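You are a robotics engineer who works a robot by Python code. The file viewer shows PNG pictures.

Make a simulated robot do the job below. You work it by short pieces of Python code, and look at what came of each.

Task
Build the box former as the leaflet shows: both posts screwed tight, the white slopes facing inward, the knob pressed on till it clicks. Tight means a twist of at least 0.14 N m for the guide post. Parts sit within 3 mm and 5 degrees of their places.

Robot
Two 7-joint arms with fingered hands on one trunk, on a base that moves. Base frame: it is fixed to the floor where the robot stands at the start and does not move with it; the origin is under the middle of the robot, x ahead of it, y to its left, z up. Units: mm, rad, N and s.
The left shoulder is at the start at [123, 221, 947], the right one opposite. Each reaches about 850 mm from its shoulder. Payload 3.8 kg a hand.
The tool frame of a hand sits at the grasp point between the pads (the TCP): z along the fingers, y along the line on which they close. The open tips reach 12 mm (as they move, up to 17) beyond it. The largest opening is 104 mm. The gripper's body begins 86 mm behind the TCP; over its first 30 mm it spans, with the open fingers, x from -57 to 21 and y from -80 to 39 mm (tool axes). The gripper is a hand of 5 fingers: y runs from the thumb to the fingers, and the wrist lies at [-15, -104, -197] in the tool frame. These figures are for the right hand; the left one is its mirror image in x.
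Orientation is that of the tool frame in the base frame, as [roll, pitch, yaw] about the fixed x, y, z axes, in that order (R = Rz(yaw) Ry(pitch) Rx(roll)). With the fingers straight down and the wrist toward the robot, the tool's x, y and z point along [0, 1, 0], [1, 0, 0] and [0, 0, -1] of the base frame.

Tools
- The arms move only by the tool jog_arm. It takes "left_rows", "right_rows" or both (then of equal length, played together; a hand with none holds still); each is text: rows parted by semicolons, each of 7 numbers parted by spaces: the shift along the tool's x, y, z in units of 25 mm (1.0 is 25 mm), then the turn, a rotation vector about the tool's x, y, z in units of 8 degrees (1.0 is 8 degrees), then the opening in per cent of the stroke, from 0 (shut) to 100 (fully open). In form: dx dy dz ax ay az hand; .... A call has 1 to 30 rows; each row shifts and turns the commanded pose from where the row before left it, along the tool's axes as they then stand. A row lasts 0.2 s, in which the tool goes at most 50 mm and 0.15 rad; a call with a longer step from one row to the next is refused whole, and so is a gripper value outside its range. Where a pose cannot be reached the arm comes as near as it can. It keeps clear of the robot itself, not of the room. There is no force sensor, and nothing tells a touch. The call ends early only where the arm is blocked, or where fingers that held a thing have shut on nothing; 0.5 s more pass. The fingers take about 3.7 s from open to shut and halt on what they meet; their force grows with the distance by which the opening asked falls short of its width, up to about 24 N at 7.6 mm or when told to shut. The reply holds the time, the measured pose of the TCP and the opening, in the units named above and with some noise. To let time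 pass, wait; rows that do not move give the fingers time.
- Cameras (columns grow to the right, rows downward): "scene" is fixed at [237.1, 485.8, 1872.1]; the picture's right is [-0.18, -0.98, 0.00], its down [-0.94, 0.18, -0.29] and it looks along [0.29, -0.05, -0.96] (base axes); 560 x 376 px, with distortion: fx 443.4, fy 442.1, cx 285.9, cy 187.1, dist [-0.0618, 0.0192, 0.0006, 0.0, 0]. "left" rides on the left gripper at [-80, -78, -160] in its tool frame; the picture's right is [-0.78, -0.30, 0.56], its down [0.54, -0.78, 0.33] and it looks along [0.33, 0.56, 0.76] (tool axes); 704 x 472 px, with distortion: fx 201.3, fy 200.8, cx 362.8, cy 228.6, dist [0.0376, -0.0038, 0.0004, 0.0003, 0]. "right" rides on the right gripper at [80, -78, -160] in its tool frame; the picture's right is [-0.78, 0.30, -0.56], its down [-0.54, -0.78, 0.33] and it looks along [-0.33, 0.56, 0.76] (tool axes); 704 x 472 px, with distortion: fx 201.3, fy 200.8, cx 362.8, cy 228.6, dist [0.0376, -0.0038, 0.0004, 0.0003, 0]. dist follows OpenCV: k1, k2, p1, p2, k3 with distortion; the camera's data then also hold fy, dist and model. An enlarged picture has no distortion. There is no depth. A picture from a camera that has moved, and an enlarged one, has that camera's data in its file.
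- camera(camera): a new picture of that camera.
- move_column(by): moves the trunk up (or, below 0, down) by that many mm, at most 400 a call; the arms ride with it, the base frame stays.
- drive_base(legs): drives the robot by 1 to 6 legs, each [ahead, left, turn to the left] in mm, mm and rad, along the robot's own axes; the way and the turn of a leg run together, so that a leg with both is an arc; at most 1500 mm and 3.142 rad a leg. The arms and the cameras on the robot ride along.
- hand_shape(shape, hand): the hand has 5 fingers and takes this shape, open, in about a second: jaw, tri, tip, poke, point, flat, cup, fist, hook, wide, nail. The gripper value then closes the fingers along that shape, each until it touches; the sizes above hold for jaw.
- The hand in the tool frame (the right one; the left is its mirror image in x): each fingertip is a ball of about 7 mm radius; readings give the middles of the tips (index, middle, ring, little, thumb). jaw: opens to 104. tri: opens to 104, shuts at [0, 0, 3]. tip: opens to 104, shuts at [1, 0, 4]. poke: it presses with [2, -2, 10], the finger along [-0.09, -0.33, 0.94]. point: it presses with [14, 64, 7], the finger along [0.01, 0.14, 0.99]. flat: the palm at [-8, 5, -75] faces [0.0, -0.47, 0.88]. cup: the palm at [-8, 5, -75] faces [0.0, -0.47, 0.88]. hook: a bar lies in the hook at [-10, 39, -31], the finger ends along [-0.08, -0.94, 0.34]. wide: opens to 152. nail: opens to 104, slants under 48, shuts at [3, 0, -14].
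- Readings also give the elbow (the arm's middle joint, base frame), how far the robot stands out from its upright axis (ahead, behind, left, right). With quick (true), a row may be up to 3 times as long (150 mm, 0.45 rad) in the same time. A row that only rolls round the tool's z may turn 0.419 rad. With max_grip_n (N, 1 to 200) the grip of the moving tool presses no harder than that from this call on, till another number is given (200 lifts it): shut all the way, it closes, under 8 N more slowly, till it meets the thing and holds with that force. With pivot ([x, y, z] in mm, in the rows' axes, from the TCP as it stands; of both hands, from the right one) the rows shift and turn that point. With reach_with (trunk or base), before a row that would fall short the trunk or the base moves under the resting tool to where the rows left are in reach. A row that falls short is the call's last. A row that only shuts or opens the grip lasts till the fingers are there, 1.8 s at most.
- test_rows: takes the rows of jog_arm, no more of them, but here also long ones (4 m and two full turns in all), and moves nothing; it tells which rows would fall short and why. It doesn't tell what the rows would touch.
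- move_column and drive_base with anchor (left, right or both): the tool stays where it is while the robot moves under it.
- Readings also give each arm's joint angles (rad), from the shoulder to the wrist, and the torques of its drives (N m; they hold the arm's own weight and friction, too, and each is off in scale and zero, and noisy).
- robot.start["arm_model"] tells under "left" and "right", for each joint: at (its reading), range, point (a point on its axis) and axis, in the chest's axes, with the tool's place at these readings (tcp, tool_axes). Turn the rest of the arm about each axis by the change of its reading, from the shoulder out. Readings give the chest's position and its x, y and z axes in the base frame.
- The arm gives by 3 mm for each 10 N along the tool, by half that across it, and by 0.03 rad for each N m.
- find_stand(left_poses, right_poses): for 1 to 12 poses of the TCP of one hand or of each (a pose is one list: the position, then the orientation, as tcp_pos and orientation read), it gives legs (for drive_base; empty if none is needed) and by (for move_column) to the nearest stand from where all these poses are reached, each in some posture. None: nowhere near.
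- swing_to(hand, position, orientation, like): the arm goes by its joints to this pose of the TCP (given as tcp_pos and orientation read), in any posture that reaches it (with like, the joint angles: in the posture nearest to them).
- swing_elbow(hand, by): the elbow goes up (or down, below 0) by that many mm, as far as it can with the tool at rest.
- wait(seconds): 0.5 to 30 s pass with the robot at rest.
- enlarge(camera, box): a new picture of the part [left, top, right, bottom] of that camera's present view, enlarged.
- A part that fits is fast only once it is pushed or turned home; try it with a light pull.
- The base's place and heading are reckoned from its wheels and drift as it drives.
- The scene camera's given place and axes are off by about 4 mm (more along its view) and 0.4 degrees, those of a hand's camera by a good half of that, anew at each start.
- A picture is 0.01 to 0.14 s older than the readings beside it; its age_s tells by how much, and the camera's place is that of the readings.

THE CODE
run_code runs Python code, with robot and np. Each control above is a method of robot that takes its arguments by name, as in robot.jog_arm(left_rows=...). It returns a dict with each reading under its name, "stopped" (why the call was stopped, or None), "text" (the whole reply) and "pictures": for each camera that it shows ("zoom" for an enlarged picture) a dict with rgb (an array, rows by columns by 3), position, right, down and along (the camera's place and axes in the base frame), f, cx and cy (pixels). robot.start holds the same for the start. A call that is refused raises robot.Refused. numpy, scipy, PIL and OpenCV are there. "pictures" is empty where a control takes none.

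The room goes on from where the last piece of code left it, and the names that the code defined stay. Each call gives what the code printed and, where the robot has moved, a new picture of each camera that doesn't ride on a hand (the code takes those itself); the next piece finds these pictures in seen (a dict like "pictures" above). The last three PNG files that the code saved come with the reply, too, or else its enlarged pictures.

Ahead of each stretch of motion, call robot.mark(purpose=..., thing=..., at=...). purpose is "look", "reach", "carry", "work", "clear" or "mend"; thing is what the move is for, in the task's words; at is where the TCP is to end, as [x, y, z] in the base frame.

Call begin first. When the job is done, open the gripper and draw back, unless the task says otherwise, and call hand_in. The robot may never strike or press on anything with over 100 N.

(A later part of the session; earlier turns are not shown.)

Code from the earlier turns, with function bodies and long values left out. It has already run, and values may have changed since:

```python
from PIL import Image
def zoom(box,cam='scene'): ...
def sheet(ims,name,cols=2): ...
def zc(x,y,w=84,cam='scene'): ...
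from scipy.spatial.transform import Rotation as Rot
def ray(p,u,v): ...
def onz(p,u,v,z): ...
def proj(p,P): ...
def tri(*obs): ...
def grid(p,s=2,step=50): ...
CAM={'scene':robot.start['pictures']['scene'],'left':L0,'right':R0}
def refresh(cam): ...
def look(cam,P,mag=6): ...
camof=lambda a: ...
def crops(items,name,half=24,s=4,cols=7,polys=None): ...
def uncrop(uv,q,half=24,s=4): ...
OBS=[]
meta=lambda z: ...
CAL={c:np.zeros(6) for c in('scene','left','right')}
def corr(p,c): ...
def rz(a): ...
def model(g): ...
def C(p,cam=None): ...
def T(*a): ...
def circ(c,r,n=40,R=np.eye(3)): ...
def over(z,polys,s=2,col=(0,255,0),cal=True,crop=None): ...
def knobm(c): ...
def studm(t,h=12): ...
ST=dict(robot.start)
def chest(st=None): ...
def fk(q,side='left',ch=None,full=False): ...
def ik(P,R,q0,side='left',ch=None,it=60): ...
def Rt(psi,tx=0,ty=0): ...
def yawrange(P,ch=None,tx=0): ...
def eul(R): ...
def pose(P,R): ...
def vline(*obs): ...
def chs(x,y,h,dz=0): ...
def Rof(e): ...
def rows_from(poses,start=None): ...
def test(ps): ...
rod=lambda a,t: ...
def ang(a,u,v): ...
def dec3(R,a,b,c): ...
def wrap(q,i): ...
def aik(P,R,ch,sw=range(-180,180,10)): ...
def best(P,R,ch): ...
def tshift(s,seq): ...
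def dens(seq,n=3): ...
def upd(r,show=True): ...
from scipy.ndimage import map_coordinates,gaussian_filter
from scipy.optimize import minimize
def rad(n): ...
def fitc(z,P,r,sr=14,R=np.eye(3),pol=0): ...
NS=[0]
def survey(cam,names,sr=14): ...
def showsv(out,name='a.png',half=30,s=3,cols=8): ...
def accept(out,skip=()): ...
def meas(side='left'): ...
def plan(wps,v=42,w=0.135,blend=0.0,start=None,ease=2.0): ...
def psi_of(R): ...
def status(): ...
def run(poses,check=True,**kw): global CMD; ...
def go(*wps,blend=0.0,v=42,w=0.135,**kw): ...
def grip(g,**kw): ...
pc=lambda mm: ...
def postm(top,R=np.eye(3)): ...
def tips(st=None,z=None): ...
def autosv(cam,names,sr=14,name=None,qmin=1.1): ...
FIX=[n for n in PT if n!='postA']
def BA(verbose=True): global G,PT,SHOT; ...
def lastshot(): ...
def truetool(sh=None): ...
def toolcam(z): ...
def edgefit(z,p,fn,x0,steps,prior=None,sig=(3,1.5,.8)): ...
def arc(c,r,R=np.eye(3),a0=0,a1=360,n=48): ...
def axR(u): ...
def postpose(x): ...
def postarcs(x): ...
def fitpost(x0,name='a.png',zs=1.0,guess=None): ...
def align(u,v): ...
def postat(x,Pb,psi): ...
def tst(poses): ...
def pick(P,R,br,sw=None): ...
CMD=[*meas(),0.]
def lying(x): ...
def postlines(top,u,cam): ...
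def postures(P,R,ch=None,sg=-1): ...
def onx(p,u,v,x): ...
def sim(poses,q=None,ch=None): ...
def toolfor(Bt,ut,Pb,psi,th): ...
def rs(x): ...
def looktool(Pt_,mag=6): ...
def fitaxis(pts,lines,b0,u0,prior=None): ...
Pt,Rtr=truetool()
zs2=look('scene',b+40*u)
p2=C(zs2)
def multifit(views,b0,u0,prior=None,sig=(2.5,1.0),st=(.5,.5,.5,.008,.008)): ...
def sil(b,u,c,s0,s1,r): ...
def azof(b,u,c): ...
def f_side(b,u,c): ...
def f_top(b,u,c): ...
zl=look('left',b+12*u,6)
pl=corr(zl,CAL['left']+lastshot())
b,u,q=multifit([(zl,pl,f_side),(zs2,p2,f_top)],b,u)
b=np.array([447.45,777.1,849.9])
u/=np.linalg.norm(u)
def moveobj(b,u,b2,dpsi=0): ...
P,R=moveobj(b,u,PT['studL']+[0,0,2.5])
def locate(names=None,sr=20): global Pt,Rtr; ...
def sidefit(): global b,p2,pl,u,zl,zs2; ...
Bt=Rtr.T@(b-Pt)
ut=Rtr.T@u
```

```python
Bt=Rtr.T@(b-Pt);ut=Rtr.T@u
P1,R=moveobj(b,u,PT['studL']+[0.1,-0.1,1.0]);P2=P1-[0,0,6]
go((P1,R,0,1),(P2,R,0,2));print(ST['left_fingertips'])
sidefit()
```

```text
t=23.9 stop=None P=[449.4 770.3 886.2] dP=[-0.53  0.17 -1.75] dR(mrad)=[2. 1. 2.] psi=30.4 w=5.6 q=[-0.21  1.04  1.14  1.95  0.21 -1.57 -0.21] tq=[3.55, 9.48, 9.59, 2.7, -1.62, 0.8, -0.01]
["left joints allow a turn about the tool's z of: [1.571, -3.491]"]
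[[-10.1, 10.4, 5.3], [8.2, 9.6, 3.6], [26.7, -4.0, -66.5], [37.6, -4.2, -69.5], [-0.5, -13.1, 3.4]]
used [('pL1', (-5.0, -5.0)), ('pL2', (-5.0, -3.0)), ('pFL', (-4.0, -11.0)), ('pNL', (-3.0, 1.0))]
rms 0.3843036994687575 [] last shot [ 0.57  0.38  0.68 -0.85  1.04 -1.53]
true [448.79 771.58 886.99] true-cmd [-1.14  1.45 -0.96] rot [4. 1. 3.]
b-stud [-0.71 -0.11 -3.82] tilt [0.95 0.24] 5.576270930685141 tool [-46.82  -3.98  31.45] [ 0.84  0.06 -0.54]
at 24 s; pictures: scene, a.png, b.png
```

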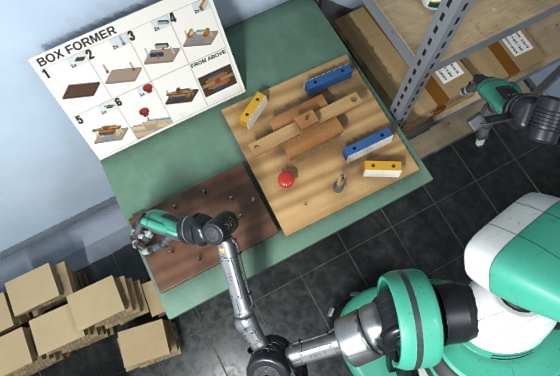

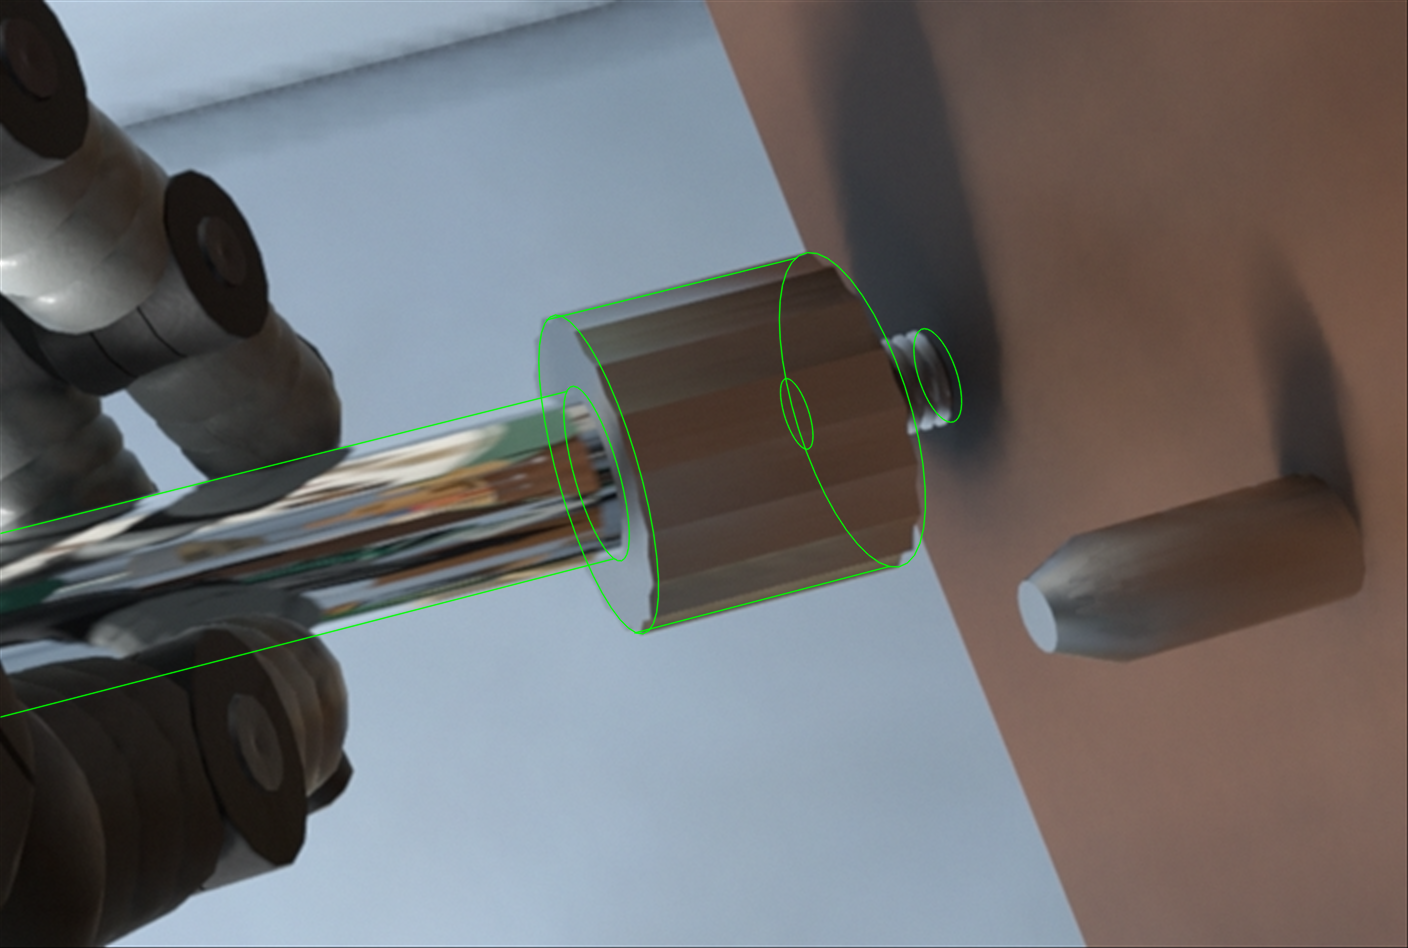

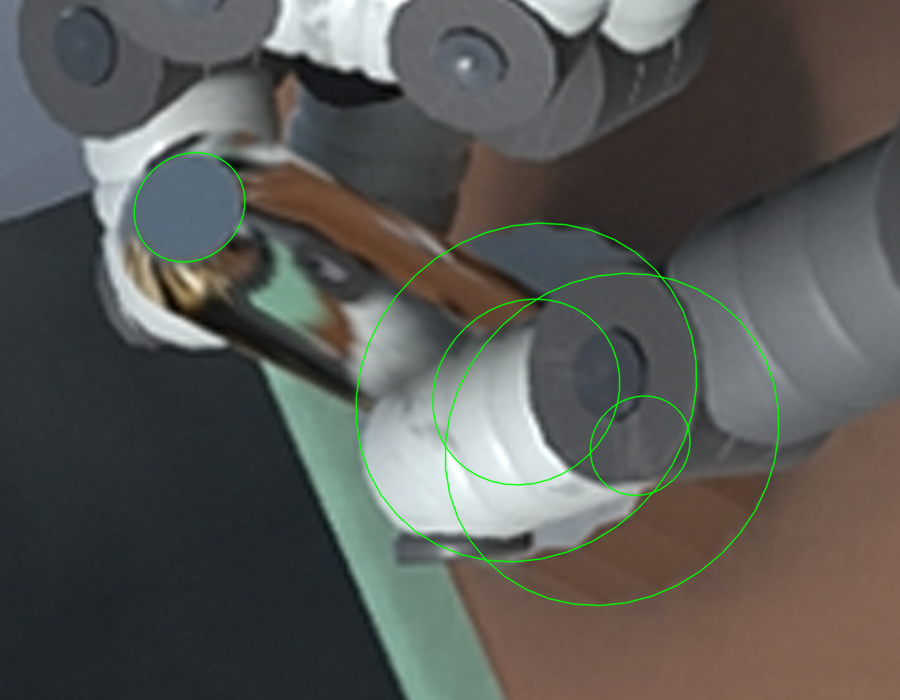

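```python
Bt=Rtr.T@(b-Pt);ut=Rtr.T@u
go((CMD[0]+[0.1,0,-4],CMD[1],0),v=2);print(ST['left_fingertips'])
sidefit()
import os;os.remove('b.png')
```

```text
t=25.2 stop=None P=[449.3 770.2 882.1] dP=[-0.73  0.07 -1.85] dR(mrad)=[ 5. -2.  3.] psi=30.5 w=5.6 q=[-0.21  1.03  1.13  1.95  0.2  -1.56 -0.2 ] tq=[3.51, 9.65, 8.92, 2.08, -1.12, 0.8, -0.01]
["left joints allow a turn about the tool's z of: [1.571, -3.491]"]
[[-8.5, 10.1, 5.5], [8.2, 9.6, 3.6], [26.7, -4.0, -66.5], [37.6, -4.2, -69.5], [0.8, -12.9, 2.7]]
used [('pL1', (4.0, -5.0)), ('pL2', (5.0, -6.0)), ('pFL', (4.0, -7.0)), ('pNL', (9.0, -9.0))]
rms 0.38027831162956827 [] last shot [-0.37  0.44  0.07 -0.14 -0.07  0.47]
true [448.84 771.46 882.29] true-cmd [-1.19  1.34 -1.66] rot [ 5. -0.  3.]
b-stud [-0.12 -0.07 -8.34] tilt [ 0.16 -0.04] 5.436079567780567 tool [-46.87  -3.35  31.35] [ 0.84  0.04 -0.53]
at 25 s; pictures: scene, a.png
```

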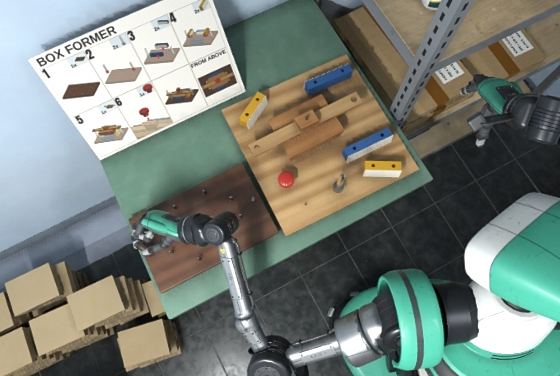

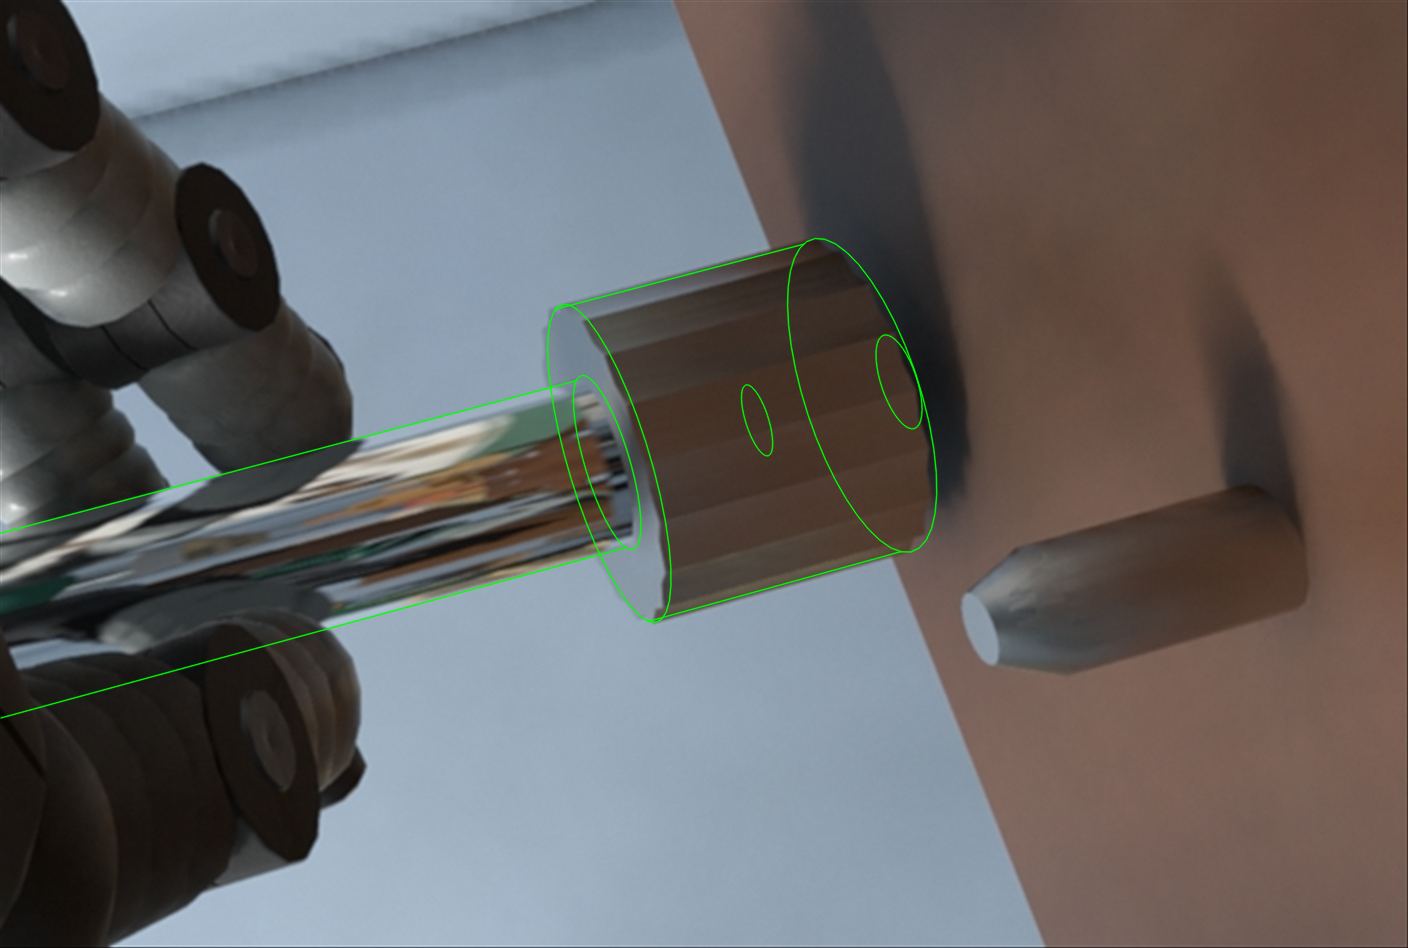

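```python
Bt=Rtr.T@(b-Pt);ut=Rtr.T@u
def turnpath(axis_xy,dpsi,dz,g,w=0.14,start=None,off=np.zeros(3),g0=None):
    s=start or CMD;c=np.r_[axis_xy[:2],0]+np.r_[off[:2],0];n=max(2,int(abs(dpsi)/6));g0=g if g0 is None else g0
    return [(c+rz(np.radians(dpsi*t))@(s[0]-c)+[0,0,dz*t],rz(np.radians(dpsi*t))@s[1],g0+(g-g0)*t) for t in np.arange(1,n+1)/n]
robot.mark(purpose='work',thing='guide post',at=[float(a) for a in CMD[0]-[0,0,3.5]])
w1=(CMD[0]+[0,0,-3],CMD[1],0,1.5)
go(w1,*turnpath(PT['studL'],-70,-0.5,0,start=w1,off=CMD[0]-Pt),w=.12);print(ST['left_fingertips'],ST['left_elbow'])
sidefit()
```

```text
t=28.6 stop=None P=[447.5 768.5 881.7] dP=[-0.74 -0.84  1.25] dR(mrad)=[ 3. -9.  4.] psi=-39.5 w=4.2 q=[-0.22  0.8   1.58  1.67  1.55 -1.29 -1.74] tq=[-2.79, 8.06, 4.83, 2.34, 0.28, -0.49, 0.13]
["left joints allow a turn about the tool's z of: [2.094, -6.283]"]
[[-9.9, 10.5, 5.3], [8.2, 9.6, 3.6], [26.7, -4.0, -66.5], [37.6, -4.2, -69.5], [0.9, -12.9, 3.8]] [105.5, 501.8, 802.0]
used [('pL2', (-9.0, -3.0)), ('pNL', (-13.0, -6.0))]
rms 0.37738317270316035 [] last shot [1.06 0.09 0.26 0.04 0.53 0.44]
true [446.89 769.2  881.24] true-cmd [-1.35 -0.14  0.79] rot [ 4. -7.  2.]
b-stud [-0.44 -0.26 -8.55] tilt [0.42 0.25] 5.208505631479109 tool [-45.97  -4.21  30.95] [ 0.85  0.05 -0.52]
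at 29 s; pictures: scene, a.png, b.png
```

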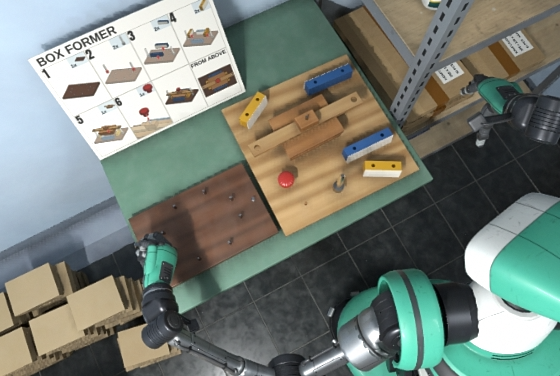

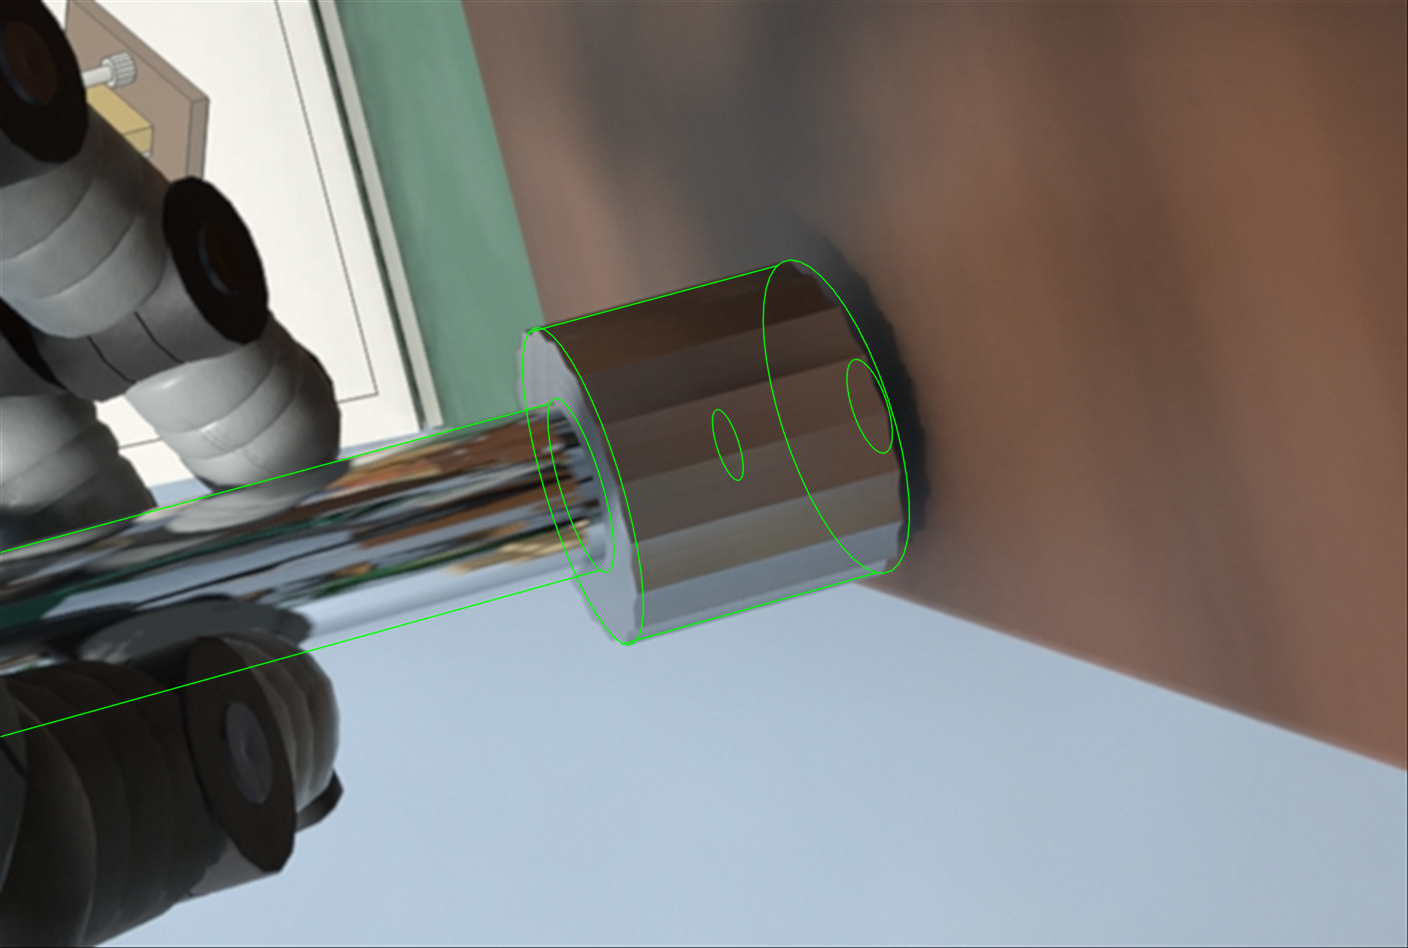

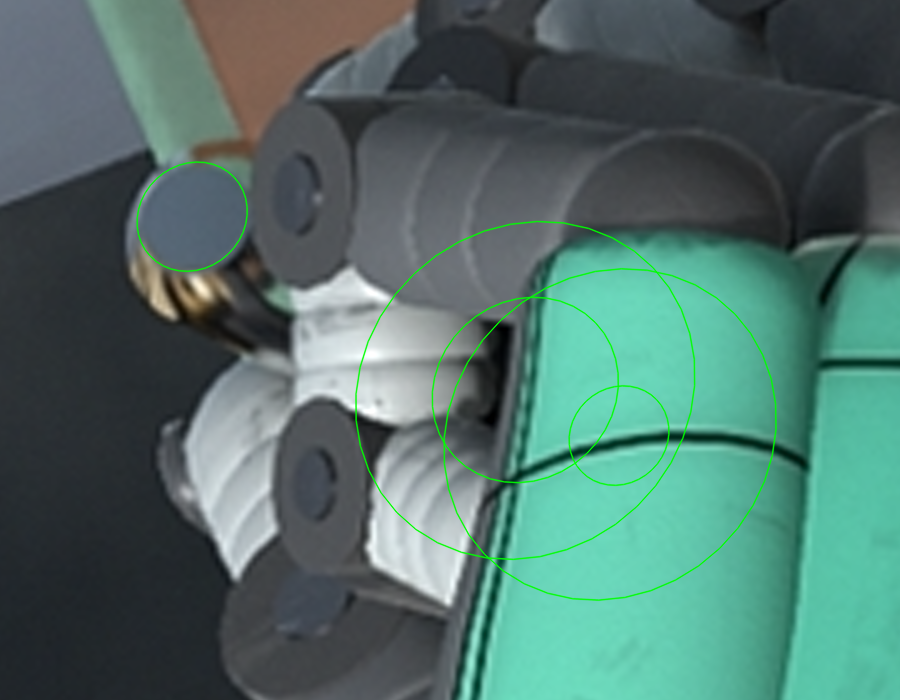

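```python
TH2=-20;GP=np.array([-0.5,0,3.5])
def knurl(Pb,psi,h=14):
    R=Rt(psi,0,TH2);return np.array(Pb)+[0,0,h]-R@GP,R
zdir=CMD[1][:,2].copy();back=CMD[0]-zdir*35+[0,0,35]
res=[]
for nm,(Pb_,Rb_) in dict(a=(back,CMD[1]),b=(PT['studL']+[-10,0,140],Rt(-20,0,20)),c=(PT['studL']+[0,0,140],Rt(0,0,0)),d=(PT['studL']+[0,0,140],Rt(20,0,0))).items():
  qa=sim(plan([(Pb_,Rb_,30)]))[-1][0];print(nm,qa)
  for pm in (40,70,100,130,160,185):
   for th in (-20,0):
    Pm=PT['studL']+[0,0,140]
    for x in aik(Pm,Rt(pm,0,th),chest(),range(50,180,8)):
        qb=x[2]
        if qb[5]>0 or qb[1]<1.7 or x[0]<.12:continue
        T_=np.array([fk(qa+(qb-qa)*t)[0] for t in np.linspace(0,1,11)]);dev=np.linalg.norm(T_-np.linspace(T_[0],T_[-1],11),axis=1).max()
        res.append((nm,pm,th,x[1],round(T_[:,2].min()),round(dev),qb,round(x[0],2)))
for nm in 'abcd':
    for r in sorted([r for r in res if r[0]==nm],key=lambda r:r[5]-r[1]*.3)[:4]:print(*r)
print(back)
```

```text
a [-0.26  0.85  1.71  1.74  1.56 -1.4  -1.62]
b [-0.43  1.39  1.9   1.14  1.34 -1.82 -1.09]
c [-0.39  1.55  1.9   0.86  1.23 -1.88 -0.74]
d [-0.4   1.43  1.84  1.12  1.15 -1.79 -0.35]
a 100 0 82 898 220 [ 1.15  1.9  -0.37  1.32  1.07 -1.82  1.19] 0.18
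a 130 0 114 854 233 [ 0.49  2.13 -0.22  1.06  1.47 -1.83  1.64] 0.17
a 100 0 90 900 233 [ 1.05  1.99 -0.39  1.32  1.19 -1.75  1.22] 0.26
a 130 0 122 847 249 [ 0.46  2.21 -0.31  1.06  1.59 -1.77  1.64] 0.24
b 70 0 50 969 92 [ 2.39  1.75 -1.17  1.4   0.83 -1.83  0.56] 0.18
b 70 0 58 971 104 [ 2.    1.8  -0.88  1.4   0.95 -1.76  0.62] 0.24
b 100 -20 50 974 115 [ 2.54  1.85 -1.32  1.57  0.74 -1.85  1.21] 0.16
b 100 0 82 967 117 [ 1.15  1.9  -0.37  1.32  1.07 -1.82  1.19] 0.18
c 70 0 50 974 61 [ 2.39  1.75 -1.17  1.4   0.83 -1.83  0.56] 0.18
c 70 0 58 974 74 [ 2.    1.8  -0.88  1.4   0.95 -1.76  0.62] 0.24
c 100 0 82 974 87 [ 1.15  1.9  -0.37  1.32  1.07 -1.82  1.19] 0.18
c 100 -20 50 974 93 [ 2.54  1.85 -1.32  1.57  0.74 -1.85  1.21] 0.16
d 70 0 50 974 86 [ 2.39  1.75 -1.17  1.4   0.83 -1.83  0.56] 0.18
d 70 0 58 974 98 [ 2.    1.8  -0.88  1.4   0.95 -1.76  0.62] 0.24
d 100 0 82 973 111 [ 1.15  1.9  -0.37  1.32  1.07 -1.82  1.19] 0.18
d 100 -20 50 974 112 [ 2.54  1.85 -1.32  1.57  0.74 -1.85  1.21] 0.16
[428.81 747.1  934.22]
at 29 s; pictures: none, as the robot has not moved
```

```python
SL=PT['studL'].copy();bz=-8.55
for zz,pm,th in [(130,-10,0),(130,0,-10),(130,10,-20),(130,20,-20),(110,-15,0),(100,5,-20)]:
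    ps=plan([(SL+[-6,-8,85],Rt(-35,0,40),35),(SL+[0,0,zz],Rt(pm,0,th),35)],48,.148,ease=1)
    ps+=[(SL+[0,0,zz-(zz-20)*(a-pm)/(185-pm)],Rt(a,0,-20),35) for a in np.linspace(pm+10,185,30-len(ps))]
    print(zz,pm,th,tst(ps))
qa=sim(plan([(SL+[0,0,135],Rt(0),30)]))[-1][0];res=[]
for pm in (20,40,60,80):
   for th in (-20,-10):
    for x in aik(SL+[0,0,135],Rt(pm,0,th),chest(),range(40,100,3)):
        qb=x[2]
        if qb[5]>0 or qb[1]<1.68 or x[0]<.12:continue
        T_=np.array([fk(qa+(qb-qa)*t)[0] for t in np.linspace(0,1,11)]);dev=np.linalg.norm(T_-np.linspace(T_[0],T_[-1],11),axis=1).max()
        res.append((pm,th,x[1],round(T_[:,2].min()),round(dev),qb,round(x[0],2)))
print(qa)
for r in sorted(res,key=lambda r:r[4]-r[0]*.5)[:10]:print(*r)
```

```text
130 -10 0 n=30 10, 11 row 10: the arm is stretched; short by 3.0 mm and 0.175 rad
130 0 -10 ok
130 10 -20 n=30 27, 28, 29, 30 row 27: joint 1, 6 at its end (1 is at the shoulder); short by 7.0 mm and 0.209 rad
130 20 -20 n=30 27, 28, 29, 30 row 27: joint 1, 6 at its end (1 is at the shoulder); short by 7.0 mm and 0.227 rad
110 -15 0 n=30 10, 11, 27, 28, 29, 30 row 10: the arm is stretched; short by 2.0 mm and 0.209 rad
100 5 -20 ok
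[-0.39  1.53  1.89  0.87  1.25 -1.87 -0.74]
20 -20 43 969 40 [ 1.59  1.69 -0.31  0.74  1.54 -1.76 -0.34] 0.25
20 -20 46 969 45 [ 1.54  1.71 -0.31  0.74  1.59 -1.74 -0.34] 0.27
20 -10 40 969 48 [ 2.16  1.7  -0.82  0.95  1.37 -1.75 -0.32] 0.25
20 -20 49 969 50 [ 1.5   1.73 -0.32  0.74  1.63 -1.72 -0.34] 0.29
80 -10 43 969 81 [ 2.79  1.8  -1.47  1.46  0.75 -1.85  0.76] 0.15
80 -10 46 969 82 [ 2.63  1.81 -1.35  1.46  0.8  -1.83  0.78] 0.18
20 -10 43 969 53 [ 2.04  1.72 -0.74  0.95  1.42 -1.73 -0.32] 0.28
20 -20 52 969 55 [ 1.46  1.75 -0.33  0.74  1.68 -1.7  -0.34] 0.3
80 -10 49 969 85 [ 2.48  1.82 -1.25  1.46  0.85 -1.81  0.81] 0.2
20 -10 46 969 58 [ 1.93  1.74 -0.69  0.95  1.47 -1.71 -0.32] 0.3
at 29 s; pictures: scene
```

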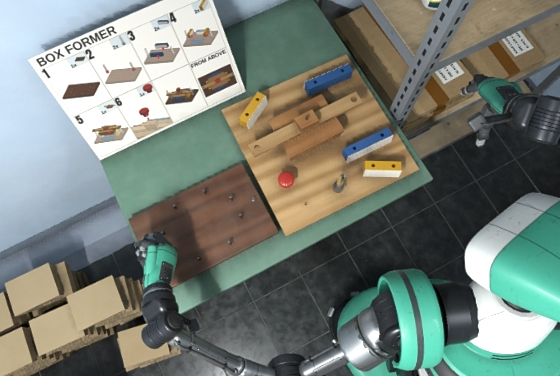

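```python
Pk,Rk=knurl(SL+[0,0,bz],182)
robot.mark(purpose='reach',thing='guide post',at=[float(a) for a in Pk])
wp=[(SL+[-2,-3,85],Rt(-35,0,40),pc(42)),(SL+[0,0,128],Rt(-1,0,-10),pc(42))]
wp+=[(SL+[0,0,128]+(Pk+[0,0,2]-SL-[0,0,128])*(a/182),Rt(a,0,max(-20,-10-a/3)),pc(42-4*a/182)) for a in np.linspace(14,182,13)]
ps=plan(wp,42,.147,ease=1.5);print(len(ps),tst(ps[:20]+ps[20::2]+ps[-1:]))
```

```text
33 n=28 25, 26, 27, 28 row 25: joint 1, 6 at its end (1 is at the shoulder); short by 4.0 mm and 0.157 rad
at 29 s; pictures: scene
```

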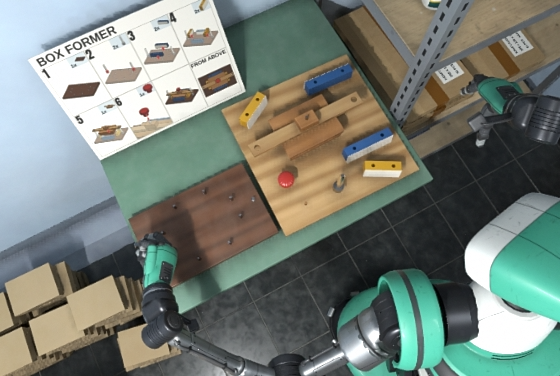

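```python
good=[]
for zz,pm,th in [(128,-3,-10),(120,5,-20),(115,4,-20),(110,3,-20),(105,2,-20),(100,5,-20),(100,1,-20),(120,8,-20)]:
    wp=[(SL+[-2,-3,80],Rt(-35,0,40),pc(42)),(SL+[0,0,zz],Rt(pm,0,th),pc(42))]
    wp+=[(SL+[0,0,zz]+(Pk+[0,0,2]-SL-[0,0,zz])*((a-pm)/(182-pm)),Rt(a,0,-20),pc(42-4*a/182)) for a in np.linspace(pm+10,182,13)]
    ps=plan(wp,42,.147,ease=1.5);t=tst(ps[:22]+ps[22::2]+ps[-1:]);print(zz,pm,th,len(ps),t)
    if t=='ok':good.append(((zz,pm,th),ps))
```

```text
128 -3 -10 34 n=29 27, 28, 29 row 27: joint 1, 6 at its end (1 is at the shoulder); short by 9.0 mm and 0.279 rad
120 5 -20 34 n=29 27, 28, 29 row 27: joint 1, 6 at its end (1 is at the shoulder); short by 9.0 mm and 0.279 rad
115 4 -20 34 n=29 27, 28, 29 row 27: joint 1, 6 at its end (1 is at the shoulder); short by 9.0 mm and 0.279 rad
110 3 -20 34 n=29 27, 28, 29 row 27: joint 1, 6 at its end (1 is at the shoulder); short by 8.0 mm and 0.279 rad
105 2 -20 34 n=29 27, 28, 29 row 27: joint 1, 6 at its end (1 is at the shoulder); short by 8.0 mm and 0.279 rad
100 5 -20 34 n=29 27, 28, 29 row 27: joint 1, 6 at its end (1 is at the shoulder); short by 8.0 mm and 0.279 rad
100 1 -20 34 n=29 27, 28, 29 row 27: joint 1, 6 at its end (1 is at the shoulder); short by 8.0 mm and 0.279 rad
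120 8 -20 33 n=29 26, 27, 28, 29 row 26: joint 1, 6 at its end (1 is at the shoulder); short by 5.0 mm and 0.157 rad
at 29 s; pictures: scene
```

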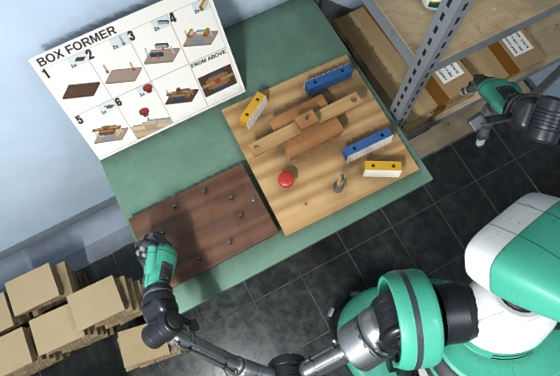

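```python
run([(CMD[0]+[0,0,1.5],CMD[1],pc(12)),(CMD[0]+[0,0,2.5],CMD[1],pc(24)),(CMD[0]+[0,0,2.5],CMD[1],pc(26))],check=False)
go((SL+[-2,-3,88],Rt(-35,0,40),pc(40)),(SL+[0,0,138],Rt(3),pc(42)),blend=1.5)
qa=np.array(ST['left_joint angles']);Pm=SL+[0,0,135];Rm=Rt(85,0,-15);qb=pick(Pm,Rm,'B',54)
T_=np.array([fk(qa+(qb-qa)*t)[0] for t in np.linspace(0,1,9)]);print(qb,T_.round());assert T_[:,2].min()>955
r=upd(robot.swing_to(hand='left',position=[float(a) for a in Pm],orientation=eul(Rm),like=[float(a) for a in qb]),False)
CMD=[Pm,Rm,pc(42)];status();print(ST['left_elbow'])
locate()
refresh('scene');zs2=look('scene',SL+[0,0,40]);Image.fromarray(over(zs2,postm(SL+[0,0,100+bz]))).save('a.png')
Image.fromarray(CAM['left']['rgb']).save('b.png')
```

```text
t=30.5 stop=None P=[447.3 769.8 879.9] dP=[-0.94  0.46 -3.05] dR(mrad)=[-1. -5.  5.] psi=-39.4 w=25.1 q=[-0.22  0.81  1.58  1.67  1.55 -1.29 -1.74] tq=[-1.27, 9.63, 7.24, 3.25, 0.69, 1.03, -0.02]
["left joints allow a turn about the tool's z of: [2.094, -6.283]"]
t=33.5 stop=None P=[445.7 772.7 970.3] dP=[-1.39  0.64 -1.97] dR(mrad)=[-4.  0.  1.] psi=3.0 w=40.2 q=[-0.36  1.52  1.87  0.9   1.22 -1.87 -0.68] tq=[3.59, 10.57, 4.55, 3.57, 0.43, 0.75, -0.07]
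["left joints allow a turn about the tool's z of: [0.349, -1.571]"]
[ 2.29  1.88 -1.13  1.51  0.93 -1.74  0.97] [[ 445.  773.  972.]
 [ 472.  755.  994.]
 [ 487.  741. 1021.]
 [ 490.  734. 1045.]
 [ 482.  735. 1061.]
 [ 468.  744. 1064.]
 [ 452.  757. 1049.]
 [ 442.  769. 1016.]
 [ 447.  772.  969.]]
t=38.5 stop=None P=[447.7 772.3 969.8] dP=[0.61 0.24 0.53] dR(mrad)=[-2. -0. -3.] psi=84.8 w=40.2 q=[ 0.35  1.29  1.2   1.5   0.52 -1.95  0.73] tq=[4.27, 13.16, 4.55, 2.74, -0.28, 0.88, -0.06]
[223.7, 547.5, 887.7]
used [('pL1', (4.0, -4.0)), ('pL2', (4.0, -3.0)), ('pFL', (6.0, -4.0)), ('pFR', (10.0, -3.0)), ('pNL', (5.0, -2.0))]
rms 0.37255626518807067 [] last shot [-0.06  0.67  0.69 -0.25 -0.71  0.81]
true [446.43 773.01 969.93] true-cmd [-0.66  0.96  0.66] rot [-2.  2. -5.]
at 38 s; pictures: scene, a.png, b.png
```

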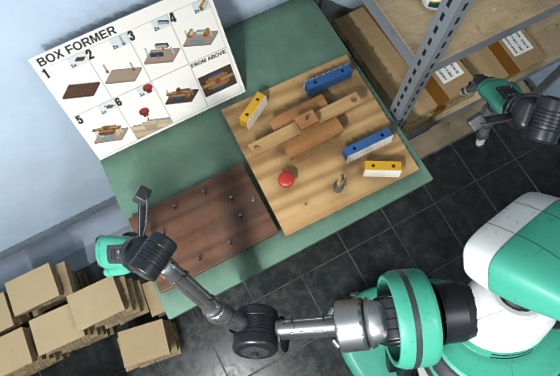

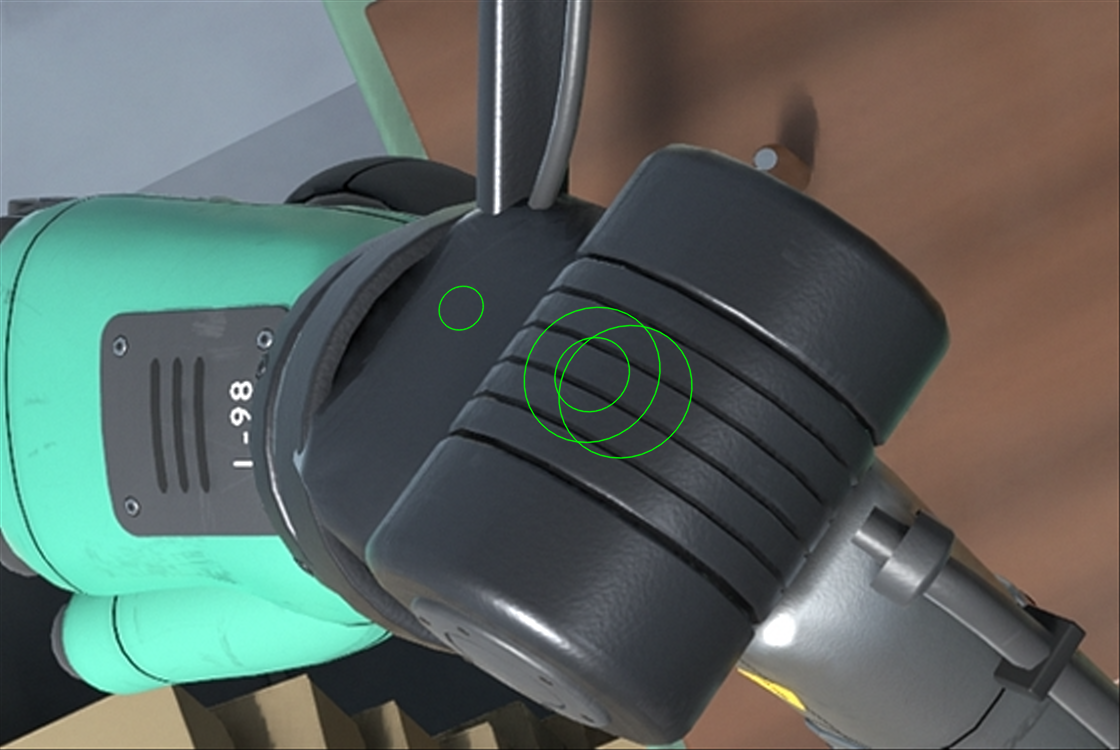

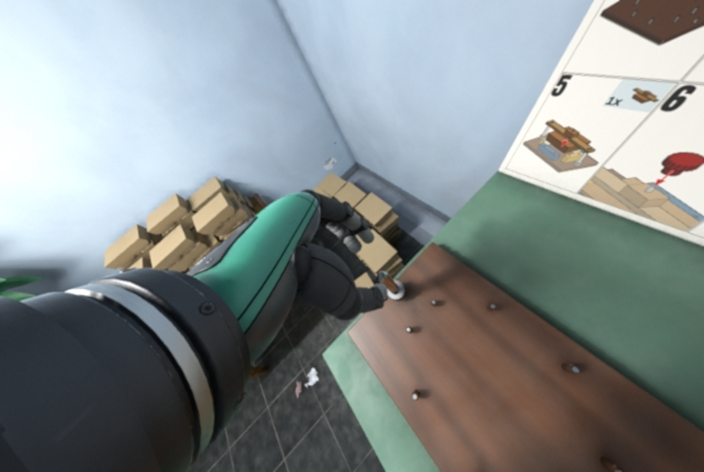

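```python
print(r['text'][-400:])
qa=np.array(ST['left_joint angles'])
for zz in (135,190):
  for pm in (120,140,160,180):
    o=[]
    for x in aik(SL+[0,0,zz],Rt(pm,0,-20),chest(),range(0,200,12)):
        qb=x[2]
        if qb[5]>0:continue
        T_=np.array([fk(qa+(qb-qa)*t)[0] for t in np.linspace(0,1,11)]);k=T_[:,2].argmin()
        o.append(f"{'AB'[int(qb[1]>1.571)]}{x[1]}:{T_[k,2]:.0f}/{np.linalg.norm(T_[k,:2]-SL[:2]):.0f}")
    print(zz,pm,*o)
for th,h in((-20,10),(-45,40),(-70,50),(0,45)):
    ok=[a for a in range(-90,230,10) if any(x[2][5]<0 and x[2][1]<1.571 and x[0]>.03 for x in aik(SL+[0,0,h],Rt(a,0,th),chest(),range(30,100,4)))]
    print(th,ok[0],ok[-1])
for th,h,pe in((-20,8,145),):
    print(tst([(SL+[0,0,135+(h-135)*t],Rt(85+(pe-85)*t,0,th),30) for t in np.linspace(.1,1,10)]+[(SL+[0,0,h],Rt(a,0,th),30) for a in np.arange(pe,-10,-8)]))
```

```text
1.072, 1.648, -1.794, 2.009, -1.876]
right_joint torques: [13.08, 0.94, 6.17, -2.02, -0.67, -0.3, -0.11]
right_elbow: [426.5, -249.5, 1070.6]
trunk travel left (down, up): [-58.0, 399.0]
robot x, y, heading: [59.4, 51.2, -0.065]
stands out: [579.0, 374.0, 811.0, 345.0]
chest position: [147.9, 44.8, 960.4]
chest axes: [[0.9119, -0.0635, -0.4054], [0.0694, 0.9976, -0.0002], [0.4044, -0.028, 0.9141]]
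135 120 A60:964/16 B60:969/0 B72:969/0 B84:969/0 B96:969/0 B108:969/0 B120:969/0 B132:967/68
135 140 B84:969/0 B96:969/0 B108:969/0 B120:969/54 B132:959/108 B144:942/114
135 160 B108:958/66 B120:950/103 B132:939/114 B144:923/122 B156:903/127
135 180 B132:910/88 B144:895/96 B156:878/102 B168:858/103 B180:837/102 A192:931/101
190 120 B72:971/0 B84:971/0 B96:971/0 B108:971/0 B120:971/0 B132:971/0
190 140 B96:971/0 B108:971/0 B120:971/0 B132:971/0 B144:969/138
190 160 B120:971/0 B132:960/113 B144:944/123 B156:924/130
190 180 B156:888/79 B168:869/83 B180:848/84 A192:971/0 B192:827/84
-20 0 140
-45 30 150
-70 40 170
0 -30 110
ok
at 38 s; pictures: scene
```

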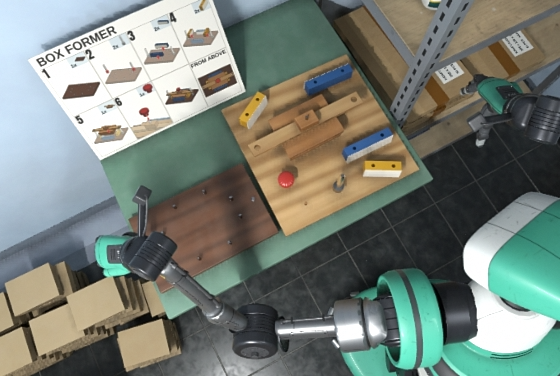

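```python
Pm=SL+[0,0,135];Rm=Rt(142,0,-20);qb=pick(Pm,Rm,'B',108)
r=upd(robot.swing_to(hand='left',position=[float(a) for a in Pm],orientation=eul(Rm),like=[float(a) for a in qb]),False)
CMD=[Pm,Rm,pc(42)];status();print(ST['left_elbow'])
def standfit(S,bz0,name='a.png',mag=4.5):
    """height of a post that stands on stud S"""
    global zl,pl
    sh=locate();S=PT[S];zl=look('left',S+[0,0,45],mag);pl=corr(zl,CAL['left']+sh);az=np.degrees(np.arctan2(*(pl['position']-S)[[1,0]]))
    best=None
    for d in(-1,0,1):
        x,q=edgefit(zl,pl,lambda x:[(*arc(S+[x[0],x[1],x[2]+100],4.05),1),(*arc(S+[x[0],x[1],x[2]+22],13.05,np.eye(3),az-135,az+135,90),1.5),(*arc(S+[x[0],x[1],x[2]+22],6.9,np.eye(3),az-70,az+70),.5)],[0,0,bz0+d],[.3,.3,.7],prior=lambda x:.3*(x[0]**2+x[1]**2),sig=(2,1))
        if best is None or q>best[1]:best=x,q
    x,q=best;print('post offset',x,round(q,2))
    if name:Image.fromarray(over(pl,postm(S+[x[0],x[1],x[2]+100]),cal=False)).save(name)
    return x
standfit('studL',-8.5)
Pk,Rk=knurl(PT['studL']+[0,0,bz],185)
print(tst(plan([(Pk,Rk,pc(38))],v=22)+[(*knurl(PT['studL']+[0,0,bz],a),30) for a in np.arange(175,-16,-10)]))
```

```text
t=41.5 stop=None P=[446.  772.2 970.1] dP=[-1.09  0.14  0.83] dR(mrad)=[-2.  1.  1.] psi=142.1 w=40.2 q=[ 0.81  2.18 -0.45  1.38  1.4  -1.75  2.14] tq=[3.85, 10.57, 8.6, -2.56, -1.2, -0.17, -0.09]
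[181.0, 512.1, 1096.7]
used [('pL1', (5.0, 2.0)), ('pL2', (4.0, 2.0)), ('pFL', (5.0, 3.0)), ('pNL', (4.0, 1.0)), ('pNR', (5.0, 2.0))]
rms 0.37093483585991127 [] last shot [-0.41 -0.18 -0.   -0.06 -1.13 -0.38]
true [445.73 772.91 969.98] true-cmd [-1.36  0.86  0.71] rot [-3.  1. -1.]
post offset [ 0.07 -0.   -8.54] 4.98
n=28 28 row 28: the arm is stretched; short by 2.0 mm and 0.175 rad
at 41 s; pictures: scene, a.png
```

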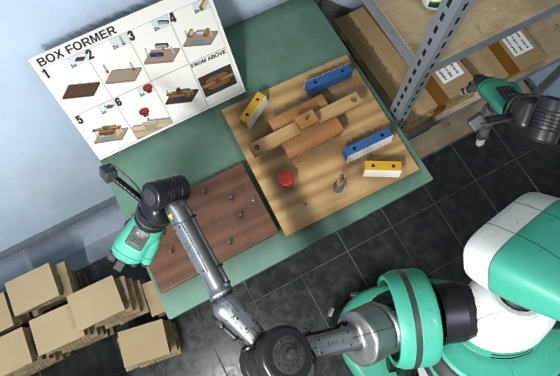

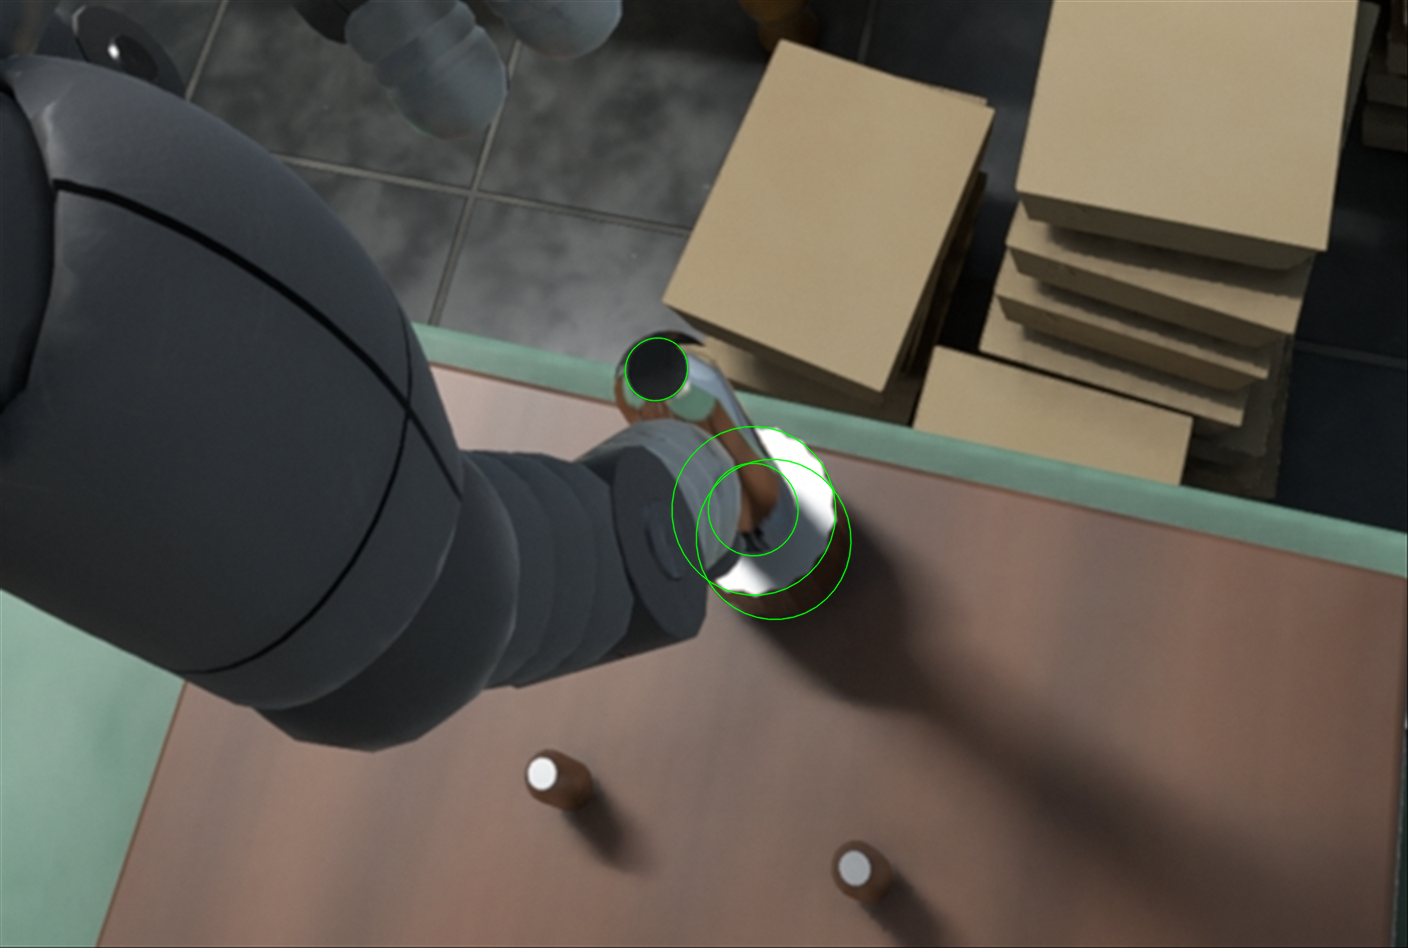

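```python
OFF=CMD[0]-Pt
go((Pk+[OFF[0],OFF[1],0.5],Rk,pc(38)),v=22);print(ST['left_fingertips'])
standfit('studL',-8.5)
print('axis in tool',Rtr.T@(PT['studL']+[0,0,bz+14]-Pt))
```

```text
t=43.4 stop=None P=[448.2 770.3 842.7] dP=[-0.86  0.52 -0.8 ] dR(mrad)=[ 2. -5.  2.] psi=-174.9 w=38.0 q=[ 0.05  2.14 -0.3   1.01  1.85 -1.8   2.78] tq=[9.95, 11.41, 4.43, -3.41, -0.96, -0.49, -0.09]
["left joints allow a turn about the tool's z of: [2.443, -0.524]"]
[[-9.2, 26.2, 4.8], [9.1, 26.4, 3.6], [25.6, -7.6, -55.3], [37.1, -8.7, -62.4], [-0.7, -27.2, 3.5]]
used [('pFL', (-2.0, 8.0))]
rms 0.3697969031815215 [] last shot [ 0.1  -0.26  0.26  0.47  0.16 -0.02]
true [448.09 771.71 844.47] true-cmd [-0.96  1.92  0.98] rot [ 2. -3. -1.]
post offset [ 0.05  0.35 -7.89] 5.34
axis in tool [0.99 0.37 4.55]
at 43 s; pictures: scene, a.png
```

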